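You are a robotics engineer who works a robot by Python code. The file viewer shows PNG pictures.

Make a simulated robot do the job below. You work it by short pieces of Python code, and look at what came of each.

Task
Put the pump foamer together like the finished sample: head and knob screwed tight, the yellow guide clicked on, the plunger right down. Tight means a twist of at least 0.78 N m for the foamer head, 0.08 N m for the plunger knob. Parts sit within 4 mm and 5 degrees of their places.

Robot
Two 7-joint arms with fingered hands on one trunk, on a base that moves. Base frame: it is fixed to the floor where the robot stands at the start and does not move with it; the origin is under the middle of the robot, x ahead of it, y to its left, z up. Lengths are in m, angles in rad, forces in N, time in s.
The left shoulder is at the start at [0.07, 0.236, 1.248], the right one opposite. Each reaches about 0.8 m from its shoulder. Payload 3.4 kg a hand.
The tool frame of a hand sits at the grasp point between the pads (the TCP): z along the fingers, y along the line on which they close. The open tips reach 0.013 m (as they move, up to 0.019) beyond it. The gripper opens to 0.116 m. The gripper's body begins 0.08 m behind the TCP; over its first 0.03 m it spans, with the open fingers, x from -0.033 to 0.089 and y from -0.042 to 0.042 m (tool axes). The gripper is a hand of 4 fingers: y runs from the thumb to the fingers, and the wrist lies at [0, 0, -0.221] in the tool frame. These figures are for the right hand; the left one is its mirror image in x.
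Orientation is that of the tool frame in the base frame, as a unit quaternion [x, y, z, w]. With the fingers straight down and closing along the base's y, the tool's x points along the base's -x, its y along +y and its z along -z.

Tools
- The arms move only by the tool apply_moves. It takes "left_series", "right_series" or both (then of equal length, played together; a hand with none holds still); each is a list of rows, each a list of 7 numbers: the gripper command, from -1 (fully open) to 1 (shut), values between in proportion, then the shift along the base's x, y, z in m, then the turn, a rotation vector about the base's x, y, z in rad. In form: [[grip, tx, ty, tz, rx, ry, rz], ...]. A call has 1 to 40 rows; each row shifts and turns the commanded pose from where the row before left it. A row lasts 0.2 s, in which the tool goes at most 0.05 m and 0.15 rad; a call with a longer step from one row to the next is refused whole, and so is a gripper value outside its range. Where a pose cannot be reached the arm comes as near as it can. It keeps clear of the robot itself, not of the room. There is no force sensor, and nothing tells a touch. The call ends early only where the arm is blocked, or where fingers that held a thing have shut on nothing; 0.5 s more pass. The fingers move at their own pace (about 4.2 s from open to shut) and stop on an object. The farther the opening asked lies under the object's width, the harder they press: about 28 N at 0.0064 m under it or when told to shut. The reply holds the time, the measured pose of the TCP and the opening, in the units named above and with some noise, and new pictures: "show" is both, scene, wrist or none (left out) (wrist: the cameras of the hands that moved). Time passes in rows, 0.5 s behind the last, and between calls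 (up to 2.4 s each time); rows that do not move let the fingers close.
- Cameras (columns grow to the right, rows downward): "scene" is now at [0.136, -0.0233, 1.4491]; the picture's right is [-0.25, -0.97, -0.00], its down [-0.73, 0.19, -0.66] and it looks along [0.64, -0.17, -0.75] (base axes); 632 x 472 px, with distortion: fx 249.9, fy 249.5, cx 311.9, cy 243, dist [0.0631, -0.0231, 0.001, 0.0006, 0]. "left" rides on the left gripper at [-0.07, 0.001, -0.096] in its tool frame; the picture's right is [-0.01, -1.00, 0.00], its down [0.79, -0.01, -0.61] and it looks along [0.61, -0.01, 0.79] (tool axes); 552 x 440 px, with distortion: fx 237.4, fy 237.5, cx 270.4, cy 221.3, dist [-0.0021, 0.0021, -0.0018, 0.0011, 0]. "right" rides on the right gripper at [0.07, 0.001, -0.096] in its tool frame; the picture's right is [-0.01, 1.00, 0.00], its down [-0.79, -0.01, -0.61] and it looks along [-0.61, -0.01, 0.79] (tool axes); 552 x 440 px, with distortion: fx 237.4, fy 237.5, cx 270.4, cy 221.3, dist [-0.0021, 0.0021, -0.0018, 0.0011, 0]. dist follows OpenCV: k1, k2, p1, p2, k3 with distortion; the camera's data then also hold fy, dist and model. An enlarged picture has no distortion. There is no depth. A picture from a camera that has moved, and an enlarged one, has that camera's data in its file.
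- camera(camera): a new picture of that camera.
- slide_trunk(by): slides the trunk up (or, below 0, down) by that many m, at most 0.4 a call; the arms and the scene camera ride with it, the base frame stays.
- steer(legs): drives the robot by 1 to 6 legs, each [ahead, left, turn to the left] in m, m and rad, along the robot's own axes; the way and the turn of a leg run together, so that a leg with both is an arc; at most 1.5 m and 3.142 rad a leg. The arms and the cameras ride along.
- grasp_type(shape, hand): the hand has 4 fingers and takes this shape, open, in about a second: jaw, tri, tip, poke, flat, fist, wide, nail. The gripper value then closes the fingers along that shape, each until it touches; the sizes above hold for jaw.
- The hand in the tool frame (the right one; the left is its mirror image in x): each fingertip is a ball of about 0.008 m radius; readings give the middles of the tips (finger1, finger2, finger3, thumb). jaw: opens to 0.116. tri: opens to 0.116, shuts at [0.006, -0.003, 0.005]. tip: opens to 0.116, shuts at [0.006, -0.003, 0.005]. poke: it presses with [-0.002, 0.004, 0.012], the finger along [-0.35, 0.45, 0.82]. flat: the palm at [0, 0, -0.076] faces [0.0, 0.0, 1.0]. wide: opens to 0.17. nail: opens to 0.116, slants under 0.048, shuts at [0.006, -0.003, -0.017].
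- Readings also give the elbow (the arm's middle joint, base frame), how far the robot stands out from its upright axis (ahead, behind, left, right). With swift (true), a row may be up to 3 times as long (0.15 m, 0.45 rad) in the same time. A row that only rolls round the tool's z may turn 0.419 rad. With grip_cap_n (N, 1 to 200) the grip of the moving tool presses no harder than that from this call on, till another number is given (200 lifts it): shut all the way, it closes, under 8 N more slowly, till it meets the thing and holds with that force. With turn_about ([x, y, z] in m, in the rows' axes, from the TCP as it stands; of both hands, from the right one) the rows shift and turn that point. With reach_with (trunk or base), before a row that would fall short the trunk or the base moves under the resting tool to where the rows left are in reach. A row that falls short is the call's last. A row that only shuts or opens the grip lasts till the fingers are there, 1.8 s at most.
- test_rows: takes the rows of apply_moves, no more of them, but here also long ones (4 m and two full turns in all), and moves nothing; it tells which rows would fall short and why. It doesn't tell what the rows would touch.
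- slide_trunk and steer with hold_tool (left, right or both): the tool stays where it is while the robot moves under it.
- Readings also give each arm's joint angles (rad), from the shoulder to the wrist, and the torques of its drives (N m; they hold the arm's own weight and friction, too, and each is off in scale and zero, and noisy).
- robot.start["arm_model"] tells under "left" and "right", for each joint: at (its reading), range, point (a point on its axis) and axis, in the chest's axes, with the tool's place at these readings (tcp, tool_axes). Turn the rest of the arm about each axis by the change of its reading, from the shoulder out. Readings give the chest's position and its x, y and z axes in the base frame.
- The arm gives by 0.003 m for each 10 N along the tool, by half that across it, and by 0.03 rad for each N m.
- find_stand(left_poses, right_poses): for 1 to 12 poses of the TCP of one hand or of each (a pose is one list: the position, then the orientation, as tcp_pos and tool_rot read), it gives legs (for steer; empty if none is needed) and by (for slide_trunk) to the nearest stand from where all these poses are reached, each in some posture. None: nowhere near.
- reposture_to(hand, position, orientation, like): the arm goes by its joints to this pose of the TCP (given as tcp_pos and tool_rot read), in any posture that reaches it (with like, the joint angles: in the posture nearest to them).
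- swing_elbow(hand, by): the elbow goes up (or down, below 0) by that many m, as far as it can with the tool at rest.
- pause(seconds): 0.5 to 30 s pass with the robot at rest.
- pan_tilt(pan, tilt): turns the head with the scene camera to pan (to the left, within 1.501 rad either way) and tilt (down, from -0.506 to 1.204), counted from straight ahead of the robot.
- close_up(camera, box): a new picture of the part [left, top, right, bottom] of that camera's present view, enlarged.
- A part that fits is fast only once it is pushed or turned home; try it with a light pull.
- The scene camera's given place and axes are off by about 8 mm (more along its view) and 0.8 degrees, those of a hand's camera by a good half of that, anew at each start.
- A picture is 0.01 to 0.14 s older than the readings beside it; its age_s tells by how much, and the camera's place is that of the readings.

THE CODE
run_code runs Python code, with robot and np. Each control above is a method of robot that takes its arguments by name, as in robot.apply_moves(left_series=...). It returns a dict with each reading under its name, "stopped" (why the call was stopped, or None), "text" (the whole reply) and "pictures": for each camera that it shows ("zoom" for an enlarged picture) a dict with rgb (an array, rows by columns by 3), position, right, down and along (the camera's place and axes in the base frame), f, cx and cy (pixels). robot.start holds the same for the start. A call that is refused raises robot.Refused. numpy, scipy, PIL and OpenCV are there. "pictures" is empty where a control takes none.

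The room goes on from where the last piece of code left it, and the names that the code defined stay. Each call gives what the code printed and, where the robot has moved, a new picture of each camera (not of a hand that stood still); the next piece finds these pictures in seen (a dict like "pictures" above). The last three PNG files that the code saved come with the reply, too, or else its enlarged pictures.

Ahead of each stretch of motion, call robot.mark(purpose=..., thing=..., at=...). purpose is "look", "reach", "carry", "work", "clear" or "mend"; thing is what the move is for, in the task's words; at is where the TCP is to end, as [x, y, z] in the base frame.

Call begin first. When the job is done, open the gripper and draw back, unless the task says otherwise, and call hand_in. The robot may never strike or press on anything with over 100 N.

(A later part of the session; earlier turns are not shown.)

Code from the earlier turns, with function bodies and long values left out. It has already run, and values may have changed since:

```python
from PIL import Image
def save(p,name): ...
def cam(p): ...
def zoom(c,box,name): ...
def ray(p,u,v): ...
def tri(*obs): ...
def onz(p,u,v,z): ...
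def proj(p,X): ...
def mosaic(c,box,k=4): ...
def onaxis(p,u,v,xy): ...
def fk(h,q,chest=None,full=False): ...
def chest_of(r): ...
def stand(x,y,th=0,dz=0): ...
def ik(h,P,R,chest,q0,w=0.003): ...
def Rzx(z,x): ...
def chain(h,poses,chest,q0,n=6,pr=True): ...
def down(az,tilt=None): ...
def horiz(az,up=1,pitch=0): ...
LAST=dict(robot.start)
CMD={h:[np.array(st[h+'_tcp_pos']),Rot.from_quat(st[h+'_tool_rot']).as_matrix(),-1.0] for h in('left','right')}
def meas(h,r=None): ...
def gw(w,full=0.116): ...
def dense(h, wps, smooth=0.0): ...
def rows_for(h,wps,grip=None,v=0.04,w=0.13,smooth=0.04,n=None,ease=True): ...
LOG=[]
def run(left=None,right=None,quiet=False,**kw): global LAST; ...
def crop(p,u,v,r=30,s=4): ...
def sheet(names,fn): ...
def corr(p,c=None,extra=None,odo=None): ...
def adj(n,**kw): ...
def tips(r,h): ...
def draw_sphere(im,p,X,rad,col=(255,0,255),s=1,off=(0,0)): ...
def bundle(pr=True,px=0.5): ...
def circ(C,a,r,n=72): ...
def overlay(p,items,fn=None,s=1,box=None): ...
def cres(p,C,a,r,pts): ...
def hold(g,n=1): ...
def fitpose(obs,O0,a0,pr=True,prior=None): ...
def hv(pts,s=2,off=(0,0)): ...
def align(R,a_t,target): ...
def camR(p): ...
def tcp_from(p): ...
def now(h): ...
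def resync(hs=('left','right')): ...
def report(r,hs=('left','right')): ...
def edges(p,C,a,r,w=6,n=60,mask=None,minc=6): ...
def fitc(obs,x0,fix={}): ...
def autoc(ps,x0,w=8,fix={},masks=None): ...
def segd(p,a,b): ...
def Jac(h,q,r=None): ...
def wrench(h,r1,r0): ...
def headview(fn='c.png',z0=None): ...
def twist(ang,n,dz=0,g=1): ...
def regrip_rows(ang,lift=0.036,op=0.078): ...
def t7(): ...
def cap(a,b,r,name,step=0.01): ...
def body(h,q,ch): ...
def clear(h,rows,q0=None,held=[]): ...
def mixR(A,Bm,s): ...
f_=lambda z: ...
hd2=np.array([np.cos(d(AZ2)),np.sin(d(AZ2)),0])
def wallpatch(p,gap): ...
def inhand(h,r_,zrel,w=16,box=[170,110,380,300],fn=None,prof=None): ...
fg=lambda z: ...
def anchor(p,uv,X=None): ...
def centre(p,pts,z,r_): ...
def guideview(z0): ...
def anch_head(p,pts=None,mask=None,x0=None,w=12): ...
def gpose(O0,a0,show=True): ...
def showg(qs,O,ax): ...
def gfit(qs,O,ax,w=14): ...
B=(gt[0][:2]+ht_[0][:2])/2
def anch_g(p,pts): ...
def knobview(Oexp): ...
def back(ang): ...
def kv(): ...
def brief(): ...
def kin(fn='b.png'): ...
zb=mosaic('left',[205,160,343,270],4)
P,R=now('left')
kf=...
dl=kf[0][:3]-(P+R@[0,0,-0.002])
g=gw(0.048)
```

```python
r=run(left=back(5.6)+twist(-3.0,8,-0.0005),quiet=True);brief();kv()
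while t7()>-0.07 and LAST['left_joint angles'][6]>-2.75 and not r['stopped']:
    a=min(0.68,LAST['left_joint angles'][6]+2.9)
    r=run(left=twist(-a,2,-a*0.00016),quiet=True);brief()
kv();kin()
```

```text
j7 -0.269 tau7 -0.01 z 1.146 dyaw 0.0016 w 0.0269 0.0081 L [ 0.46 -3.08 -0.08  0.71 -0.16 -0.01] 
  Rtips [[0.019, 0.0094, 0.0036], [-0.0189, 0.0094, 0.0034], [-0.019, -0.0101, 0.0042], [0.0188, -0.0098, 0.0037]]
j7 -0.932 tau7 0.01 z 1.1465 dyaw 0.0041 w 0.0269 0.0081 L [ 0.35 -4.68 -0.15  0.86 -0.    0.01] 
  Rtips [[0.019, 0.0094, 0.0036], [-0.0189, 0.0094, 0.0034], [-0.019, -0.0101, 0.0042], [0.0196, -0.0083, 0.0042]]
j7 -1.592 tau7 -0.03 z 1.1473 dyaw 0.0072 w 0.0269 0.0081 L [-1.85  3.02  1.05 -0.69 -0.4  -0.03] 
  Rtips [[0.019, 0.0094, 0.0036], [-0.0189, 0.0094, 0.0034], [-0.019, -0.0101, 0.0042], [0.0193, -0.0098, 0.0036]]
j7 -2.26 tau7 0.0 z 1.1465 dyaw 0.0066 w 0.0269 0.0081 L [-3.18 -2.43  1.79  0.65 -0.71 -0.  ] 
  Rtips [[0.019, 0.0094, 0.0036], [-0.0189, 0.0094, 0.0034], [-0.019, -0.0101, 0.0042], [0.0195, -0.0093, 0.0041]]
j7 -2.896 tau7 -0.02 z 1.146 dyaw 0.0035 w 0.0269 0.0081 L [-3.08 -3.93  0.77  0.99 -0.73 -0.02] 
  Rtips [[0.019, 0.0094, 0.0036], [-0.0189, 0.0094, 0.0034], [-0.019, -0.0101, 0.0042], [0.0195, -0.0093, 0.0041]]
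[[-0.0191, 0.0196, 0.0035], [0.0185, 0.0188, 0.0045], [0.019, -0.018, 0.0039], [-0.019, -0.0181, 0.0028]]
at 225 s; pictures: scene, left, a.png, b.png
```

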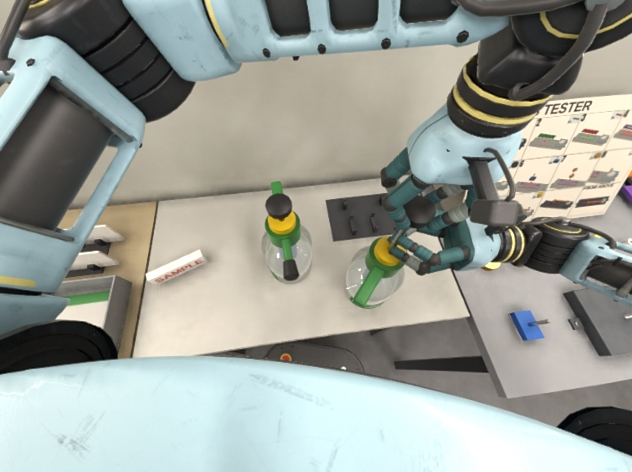

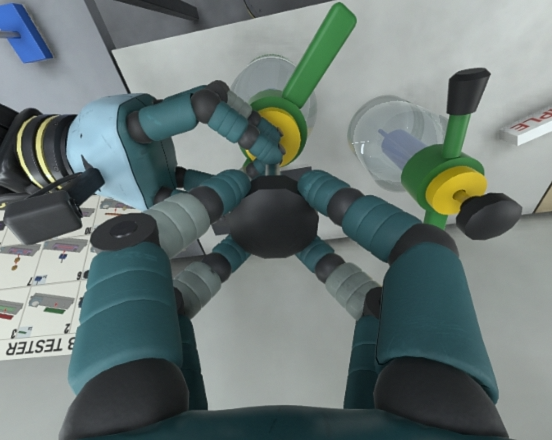

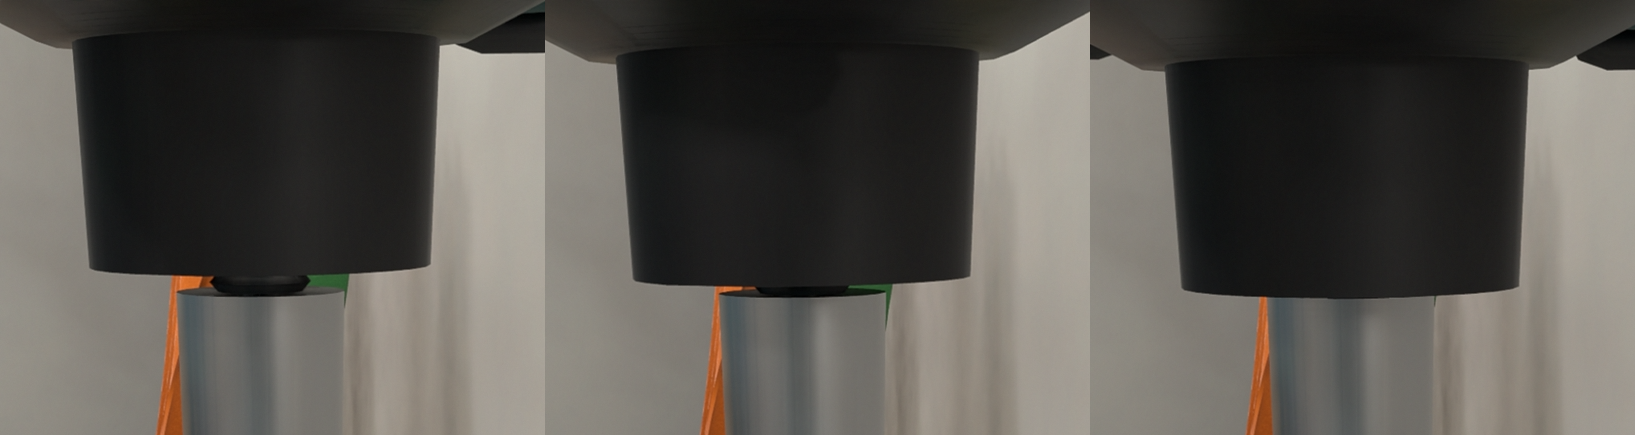

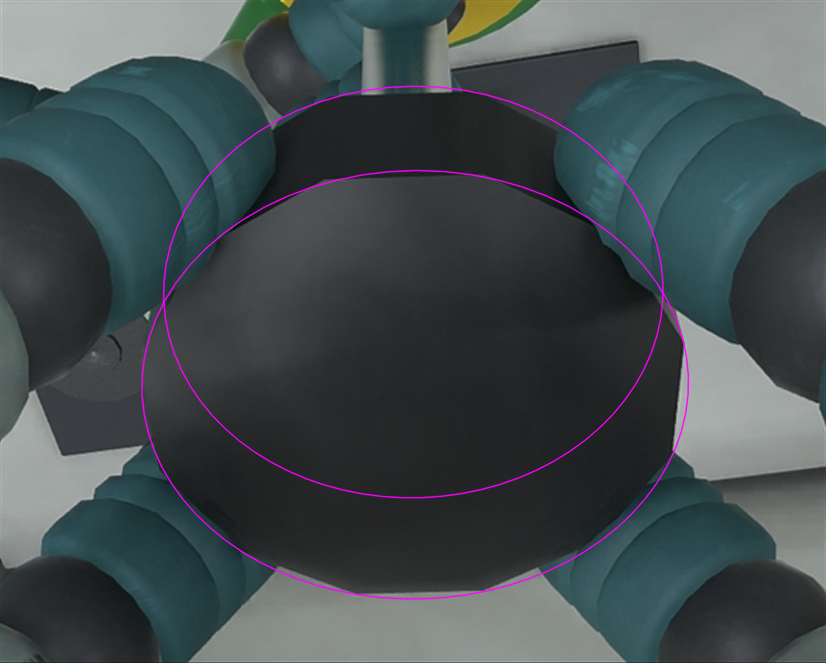

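```python
RV=[mosaic('right',[222,140,314,250],4)]
r=run(left=back(3.67)+twist(-1.1,3,-0.0002),quiet=True);brief();kv()
while t7()>-0.075 and LAST['left_joint angles'][6]>-2.6 and not r['stopped']:
    r=run(left=twist(-0.36,1,0),quiet=True);brief()
kv();RV.append(mosaic('right',[222,140,314,250],4));Image.fromarray(np.hstack([k['rgb'][:435,:545] for k in RV[-3:]])).save('b.png')
print([x['left_joint torques'][6] for x in LOG[-34:]])
```

```text
j7 -0.372 tau7 0.02 z 1.1464 dyaw 0.0054 w 0.0254 0.0082 L [-0.37  1.65  1.17 -0.21 -0.1   0.02] 
  Rtips [[0.019, 0.0094, 0.0036], [-0.0189, 0.0094, 0.0034], [-0.019, -0.0101, 0.0042], [0.0187, -0.01, 0.0043]]
j7 -0.721 tau7 0.03 z 1.1461 dyaw 0.0069 w 0.0254 0.0082 L [-2.   -0.66  1.51  0.3  -0.41  0.03] 
  Rtips [[0.019, 0.0094, 0.0036], [-0.0189, 0.0094, 0.0034], [-0.019, -0.0101, 0.0042], [0.0187, -0.01, 0.0043]]
j7 -1.073 tau7 -0.05 z 1.1453 dyaw 0.0041 w 0.0254 0.0081 L [-0.67 -1.82  2.85  0.59 -0.38 -0.05] 
  Rtips [[0.0195, 0.0086, 0.0026], [-0.0189, 0.0094, 0.0034], [-0.0189, -0.0099, 0.004], [0.0187, -0.01, 0.0043]]
j7 -1.422 tau7 -0.11 z 1.1445 dyaw 0.004 w 0.0254 0.0078 L [-0.06 -4.73  3.62  1.13 -0.37 -0.11] 
  Rtips [[0.0192, 0.0076, 0.0032], [-0.0187, 0.0079, 0.0025], [-0.0197, -0.0112, 0.0041], [0.0187, -0.0113, 0.0034]]
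[0.05, 0.05, 0.07, 0.03, 0.05, 0.05, 0.02, -0.04, 0.02, 0.04, 0.07, 0.02, 0.0, 0.01, 0.0, 0.0, 0.03, 0.01, 0.02, 0.0, 0.01, 0.01, 0.02, 0.06, 0.01, -0.01, 0.01, -0.03, 0.0, -0.02, 0.02, 0.03, -0.05, -0.11]
at 233 s; pictures: scene, right, left, a.png, b.png
```

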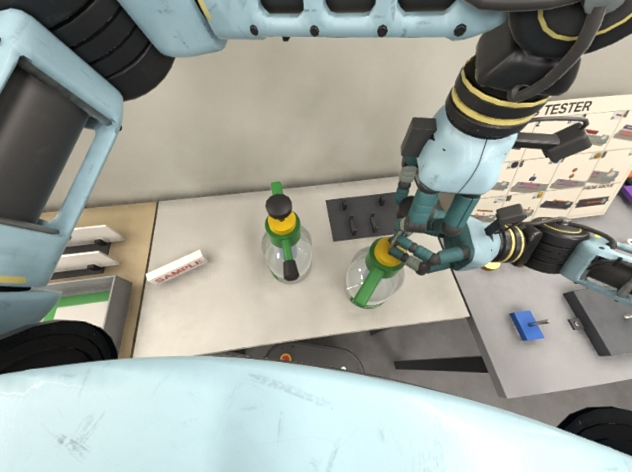

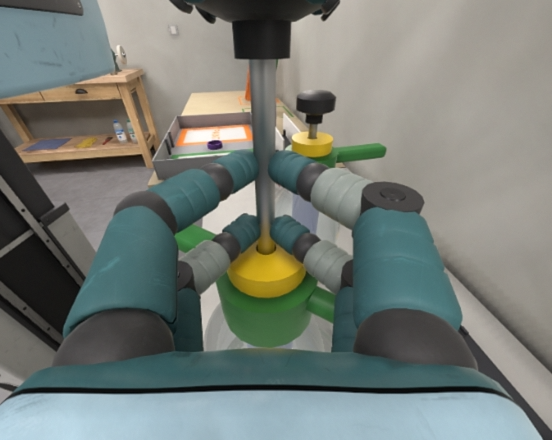

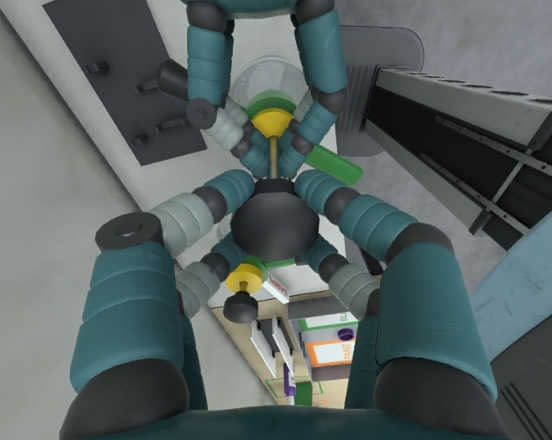

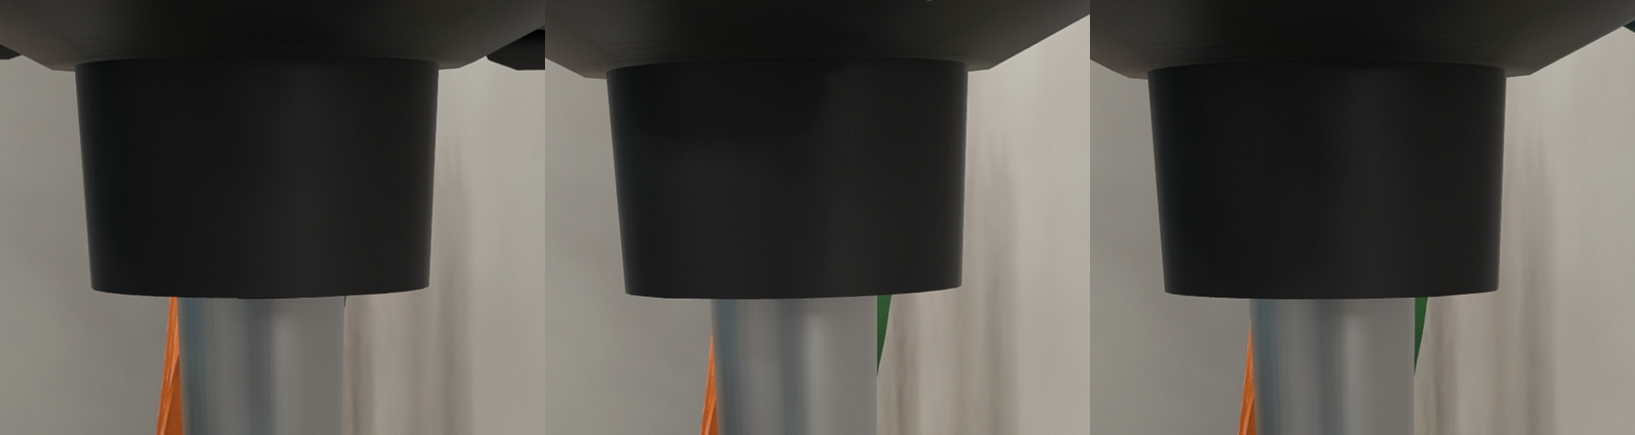

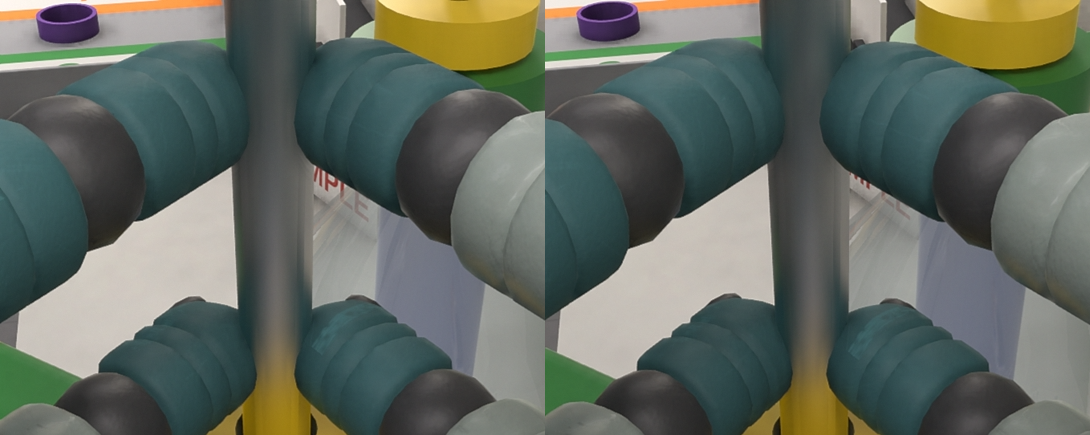

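```python
for i in range(2):
    r=robot.pause(seconds=0.5);LAST.update(r);print(t7(),r['left_joint angles'][6])
```

```text
-0.06 -1.422
-0.12 -1.422
at 234 s; pictures: scene, right
```

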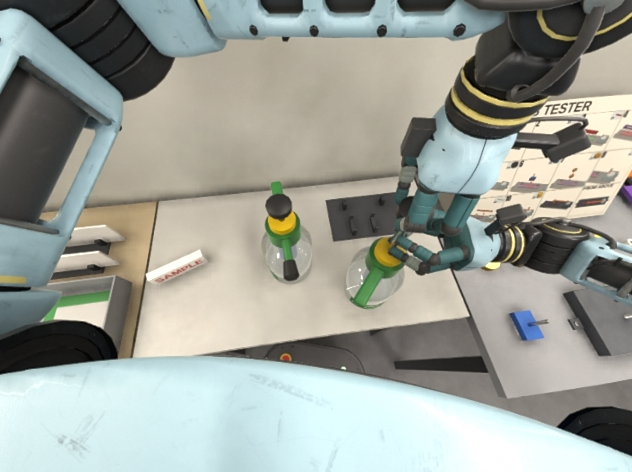

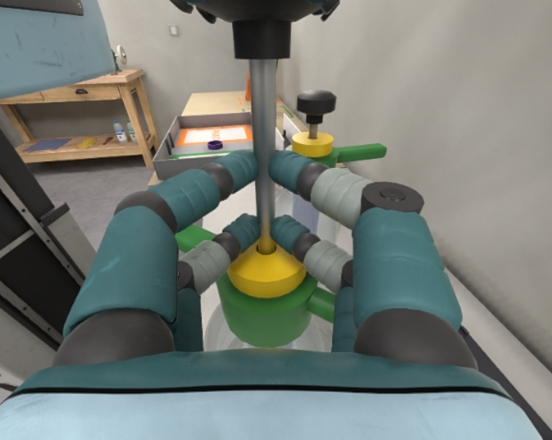

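```python
r=run(left=twist(-0.2,1,0),quiet=True);brief()
RV.append(mosaic('right',[222,140,314,250],4));Image.fromarray(np.hstack([k['rgb'][:435,:545] for k in RV[-3:]])).save('b.png');kin('a.png')
```

```text
j7 -1.616 tau7 -0.12 z 1.1474 dyaw 0.0062 w 0.0254 0.0078 L [-1.61 -0.44  1.72 -0.1  -0.49 -0.12] 
  Rtips [[0.0192, 0.0076, 0.0032], [-0.0192, 0.0083, 0.0029], [-0.0197, -0.0112, 0.0041], [0.019, -0.0101, 0.004]]
[[-0.0188, 0.0166, 0.0043], [0.0183, 0.0196, 0.0039], [0.0197, -0.0198, 0.0041], [-0.0201, -0.0171, 0.0028]]
at 235 s; pictures: scene, right, left, b.png, a.png
```

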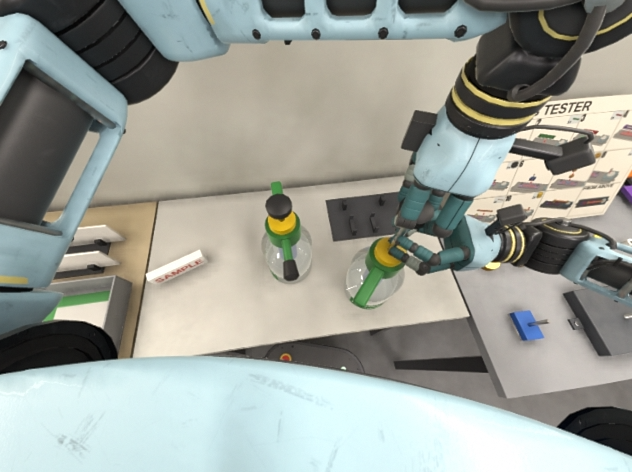

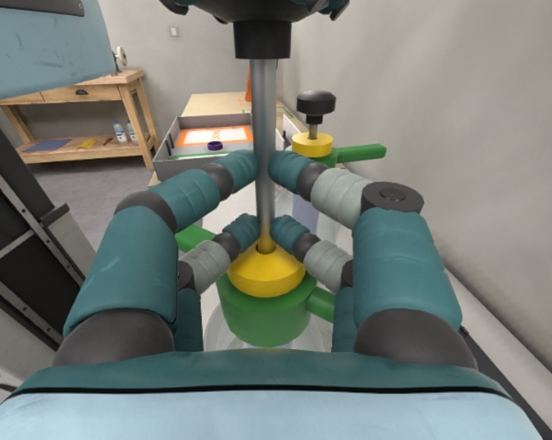

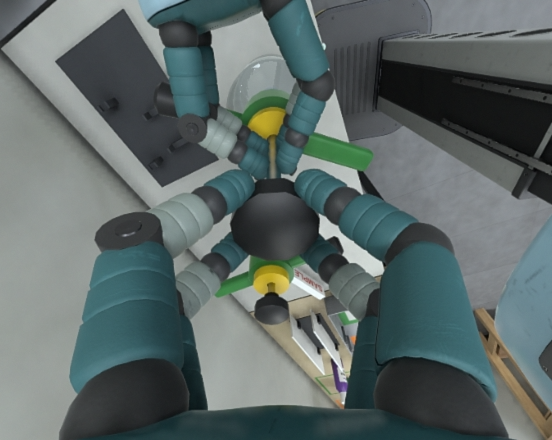

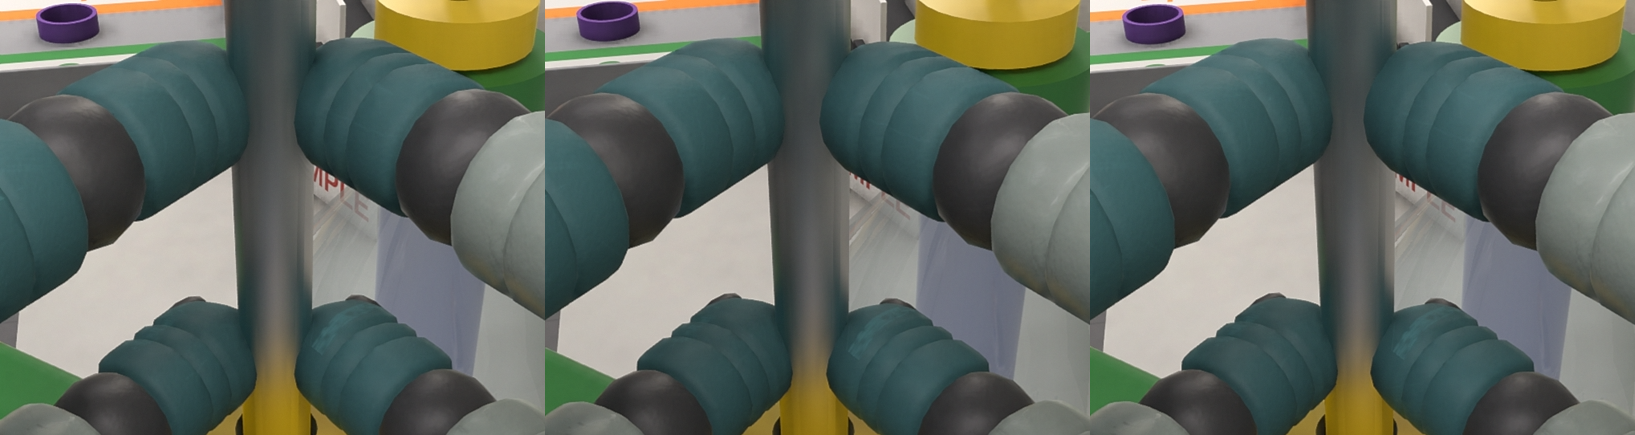

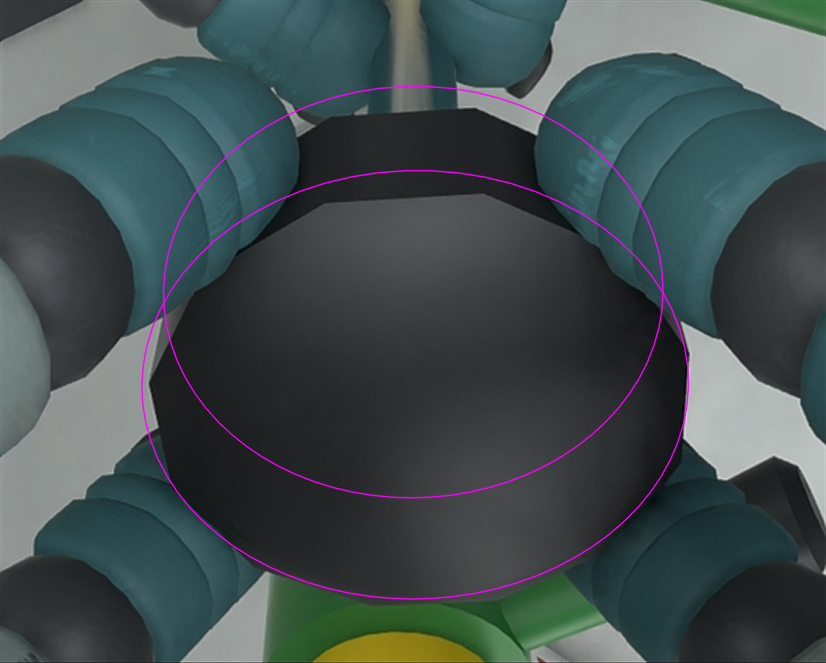

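```python
Pr=CMD['right'][0]-hd2*0.14
robot.mark(purpose='clear',thing='plunger',at=list(map(float,Pr)))
r=run(right=hold(gw(0.034,0.17))+rows_for('right',[(Pr,None)],grip=gw(0.06,0.17),v=0.03))
b0=dict(LAST)
robot.mark(purpose='work',thing='plunger',at=[float(B[0]),float(B[1]),1.071])
r=run(left=rows_for('left',[(CMD['left'][0]+[0,0,-0.0775],None)],v=0.012));print(wrench('left',LAST,b0))
zc=mosaic('right',[222,85,314,170],6);save(zc,'a.png')
```

```text
t 238.1 stopped None trunk [-0.755, 0.185]
right P [ 0.5784 -0.3971  1.0593] dP(mm) [-2.7 -1.6 -1.8] dR [ 0.0043  0.0011 -0.0037] w 0.0595 
   q [0.99, 1.506, -1.559, 1.754, -0.061, 1.421, 2.587] tau [7.03, 5.33, 3.25, 0.29, 0.94, 0.46, -0.01] elbow [0.2997, -0.6102, 1.2242] 
   tips [[0.0192, 0.0383, 0.0049], [-0.0189, 0.0379, 0.0039], [-0.0192, -0.0378, 0.0053], [0.0191, -0.0384, 0.0047]]
t 240.6 stopped None trunk [-0.755, 0.185]
left P [ 0.5915 -0.2499  1.0718] dP(mm) [-0.7  1.3  1.4] dR [-0.0009  0.0058  0.0033] w 0.025 
   q [1.73, 0.009, -1.552, 1.731, -1.408, 1.559, -1.6] tau [9.91, 1.18, 3.51, -0.44, 0.07, 0.44, -0.01] elbow [0.6718, 0.0459, 1.2897] 
   tips [[-0.0188, 0.0166, 0.0043], [0.0189, 0.0195, 0.0048], [0.0197, -0.0198, 0.0041], [-0.0194, -0.0166, 0.0026]]
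[ 0.2179  4.3481 -5.7327 -0.6137 -0.1103 -0.0674]
at 241 s; pictures: scene, right, left, a.png
```

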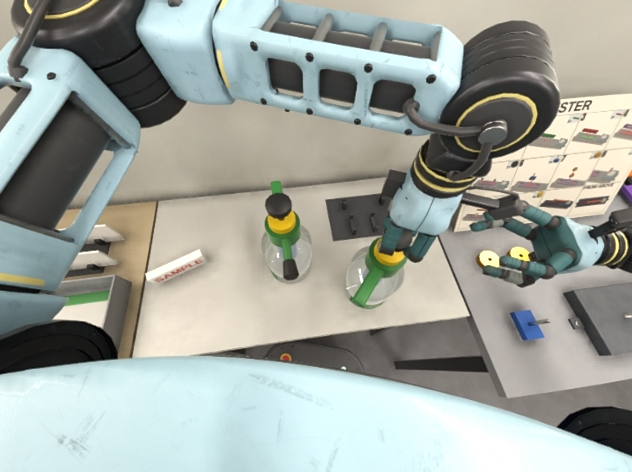

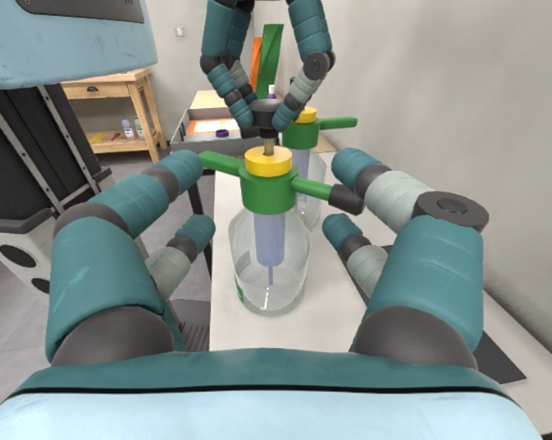

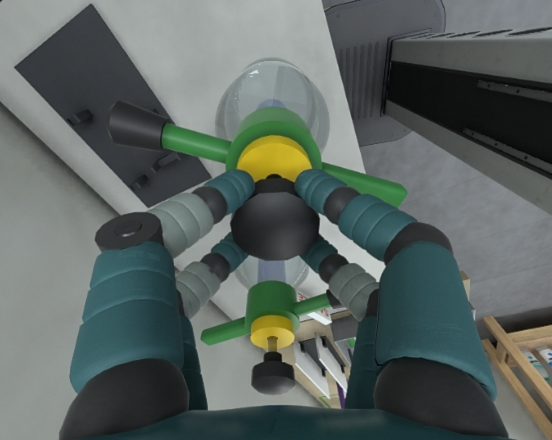

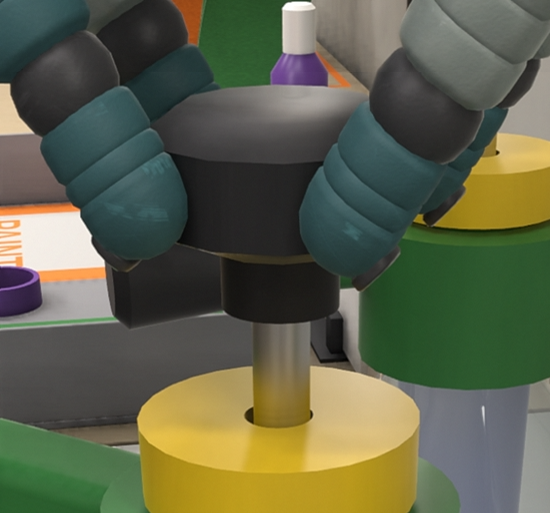

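```python
print(CMD['left'][0], CMD['left'][2], CMD['right'][0], CMD['right'][2])
import copy
rows = hold(gw(0.06))+rows_for('left',[(CMD['left'][0]+np.array([0,0,0.085]),None)],grip=-1,v=0.025)
print(np.round(rows,4))
print(robot.test_rows(left_series=[list(map(float,r)) for r in rows])['text'])
print(CMD['left'][0])
```

```text
[ 0.5921 -0.2512  1.0704] 1.0 [ 0.5811 -0.3955  1.0611] 0.2941176470588236
[[-0.0345  0.      0.      0.      0.      0.      0.    ]
 [-1.      0.      0.      0.0056  0.     -0.      0.    ]
 [-1.     -0.     -0.      0.0168 -0.      0.     -0.    ]
 [-1.      0.      0.      0.0224  0.     -0.     -0.    ]
 [-1.     -0.     -0.      0.0224 -0.      0.      0.    ]
 [-1.      0.      0.      0.0134  0.     -0.      0.    ]
 [-1.      0.     -0.      0.0045 -0.     -0.     -0.    ]]
every row is in reach
left fingertips at the last pose, as now bent (base frame): [[0.601, -0.277, 1.15], [0.618, -0.242, 1.15], [0.581, -0.227, 1.15], [0.57, -0.264, 1.151]]
[ 0.5921 -0.2512  1.0704]
at 241 s; pictures: scene
```

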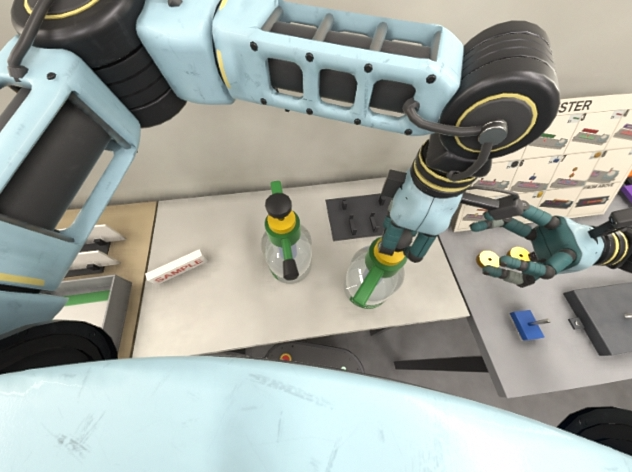

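```python
tgt = CMD['left'][0]+np.array([0,0,0.09])
robot.mark(purpose='clear',thing='plunger knob',at=[float(x) for x in tgt])
rows = hold(gw(0.065))+rows_for('left',[(tgt,None)],grip=-1,v=0.025)
r=run(left=rows)
print(now('left'))
save(mosaic('right',[202,50,362,220],5),'a.png')
save(mosaic('scene',[240,170,440,320],4),'b.png')
```

```text
t 243.3 stopped None trunk [-0.755, 0.185]
left P [ 0.5925 -0.2495  1.1583] dP(mm) [ 0.4  1.7 -2.1] dR [-0.0003  0.0078  0.003 ] w 0.1159 
   q [1.854, -0.007, -1.395, 1.635, -1.269, 1.714, -1.634] tau [11.47, 0.85, 5.75, -1.45, 0.13, 0.01, 0.01] elbow [0.6623, 0.0452, 1.3282] 
   tips [[-0.0194, 0.0652, 0.0049], [0.019, 0.0662, 0.0038], [0.0192, -0.0655, 0.0057], [-0.0197, -0.0666, 0.0049]]
(array([ 0.5925, -0.2495,  1.1583]), array([[ 0.3782,  0.9257, -0.0078],
       [ 0.9257, -0.3782, -0.0004],
       [-0.0033, -0.0071, -1.    ]]))
at 243 s; pictures: scene, right, left, a.png, b.png
```

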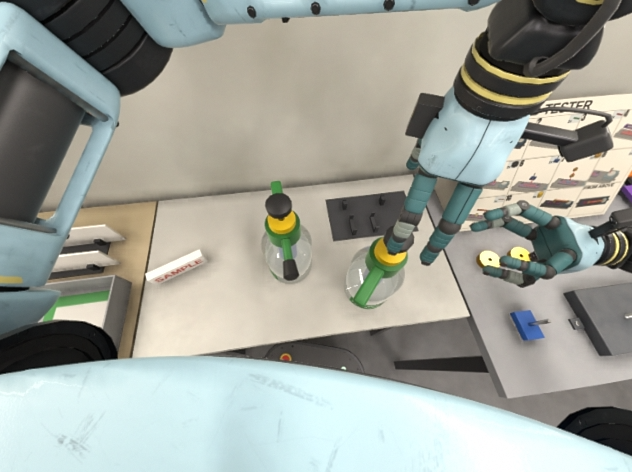

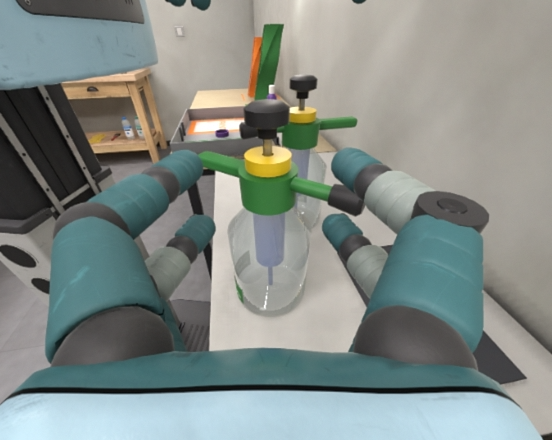

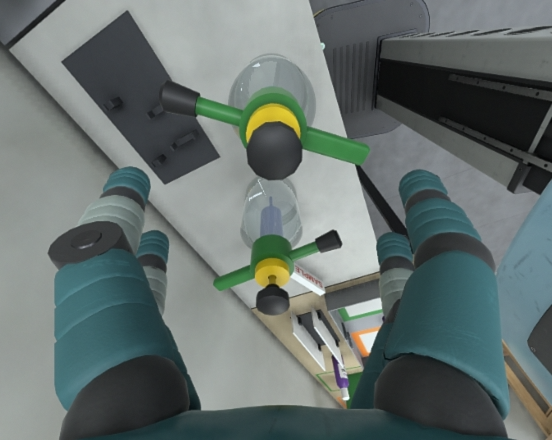

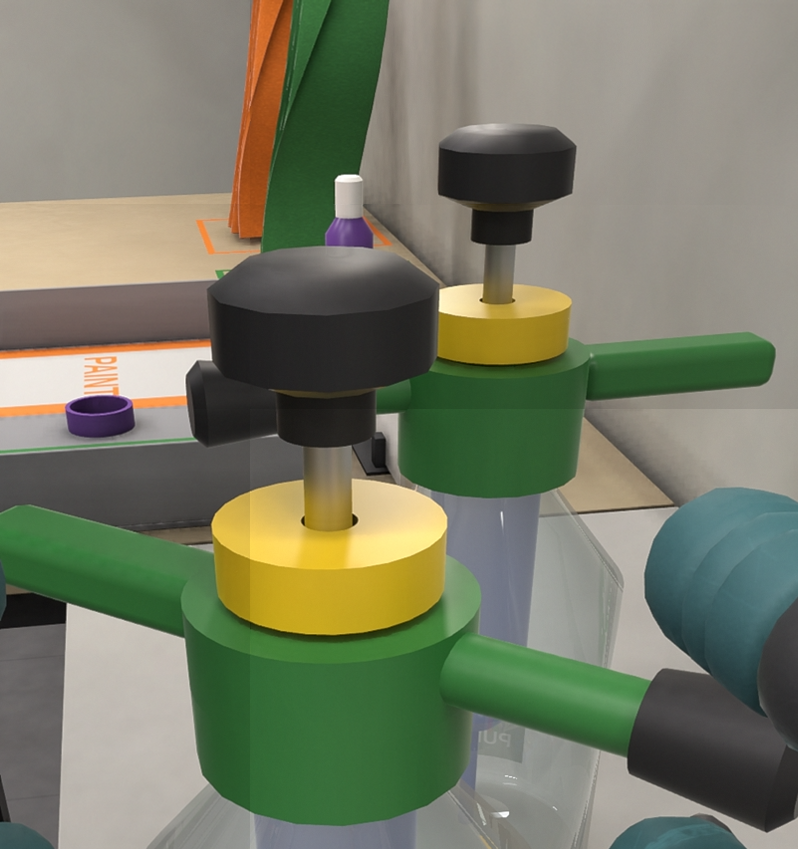

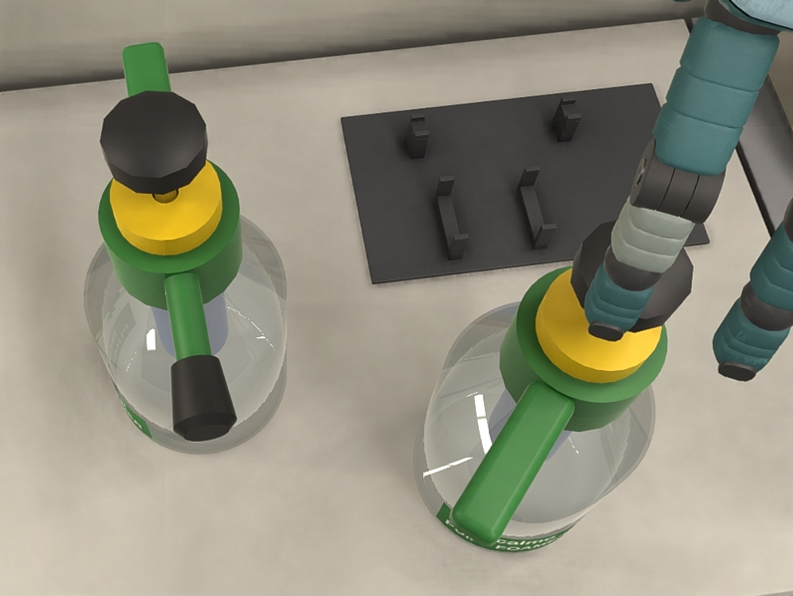

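```python
p=mosaic('right',[202,50,362,220],5)
def ray(p,u,v):
    d=np.array(p['along'])+np.array(p['right'])*(u-p['cx'])/p['f']+np.array(p['down'])*(v-p['cy'])/p['f']
    return np.array(p['position']),d
def zat(p,u,v,xy,rad=0):
    o,d=ray(p,u,v)
    dist=np.linalg.norm(np.array(xy)-o[:2])-rad
    return o[2]+d[2]*dist/np.linalg.norm(d[:2])
ours=(0.593,-0.2505); samp=(0.664,-0.0675)
print('ours  guide top',zat(p,330,521,ours),'stem bottom',zat(p,326,447,ours,0.008),'guide bottom',zat(p,330,633,ours,0.021),'head rim',zat(p,335,825,ours,0.028))
print('sample guide top',zat(p,498,301,samp),'stem bottom',zat(p,501,245,samp,0.008),'guide bottom',zat(p,497,364,samp,0.021),'head rim',zat(p,488,497,samp,0.028))
```

```text
ours  guide top 1.033723779835381 stem bottom 1.05195530873058 guide bottom 1.018111455444719 head rim 0.9745143125088647
sample guide top 1.0360133806627267 stem bottom 1.0544707706347272 guide bottom 1.021183377746514 head rim 0.978816548439113
at 243 s; pictures: 777_zoom.png, 778_zoom.png, 779_zoom.png
```

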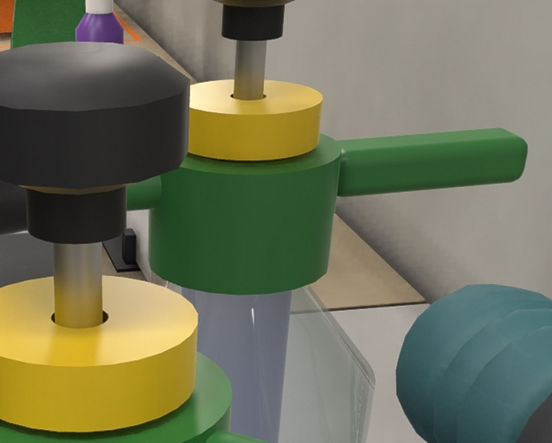

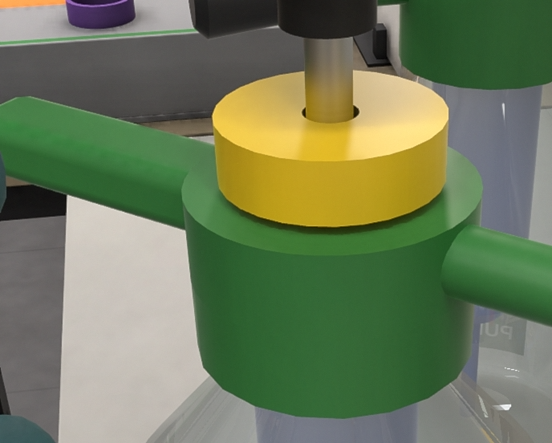

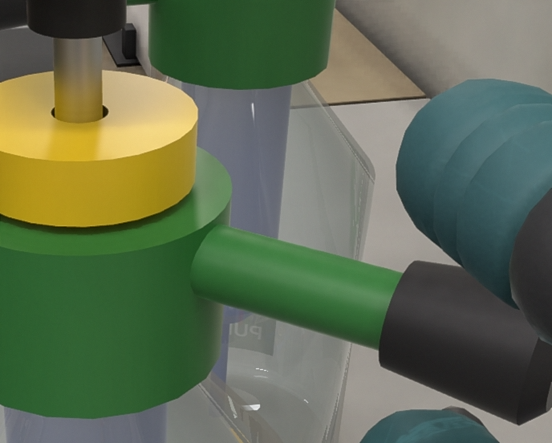

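Request:
hand_in()

```text
Handed in.
```

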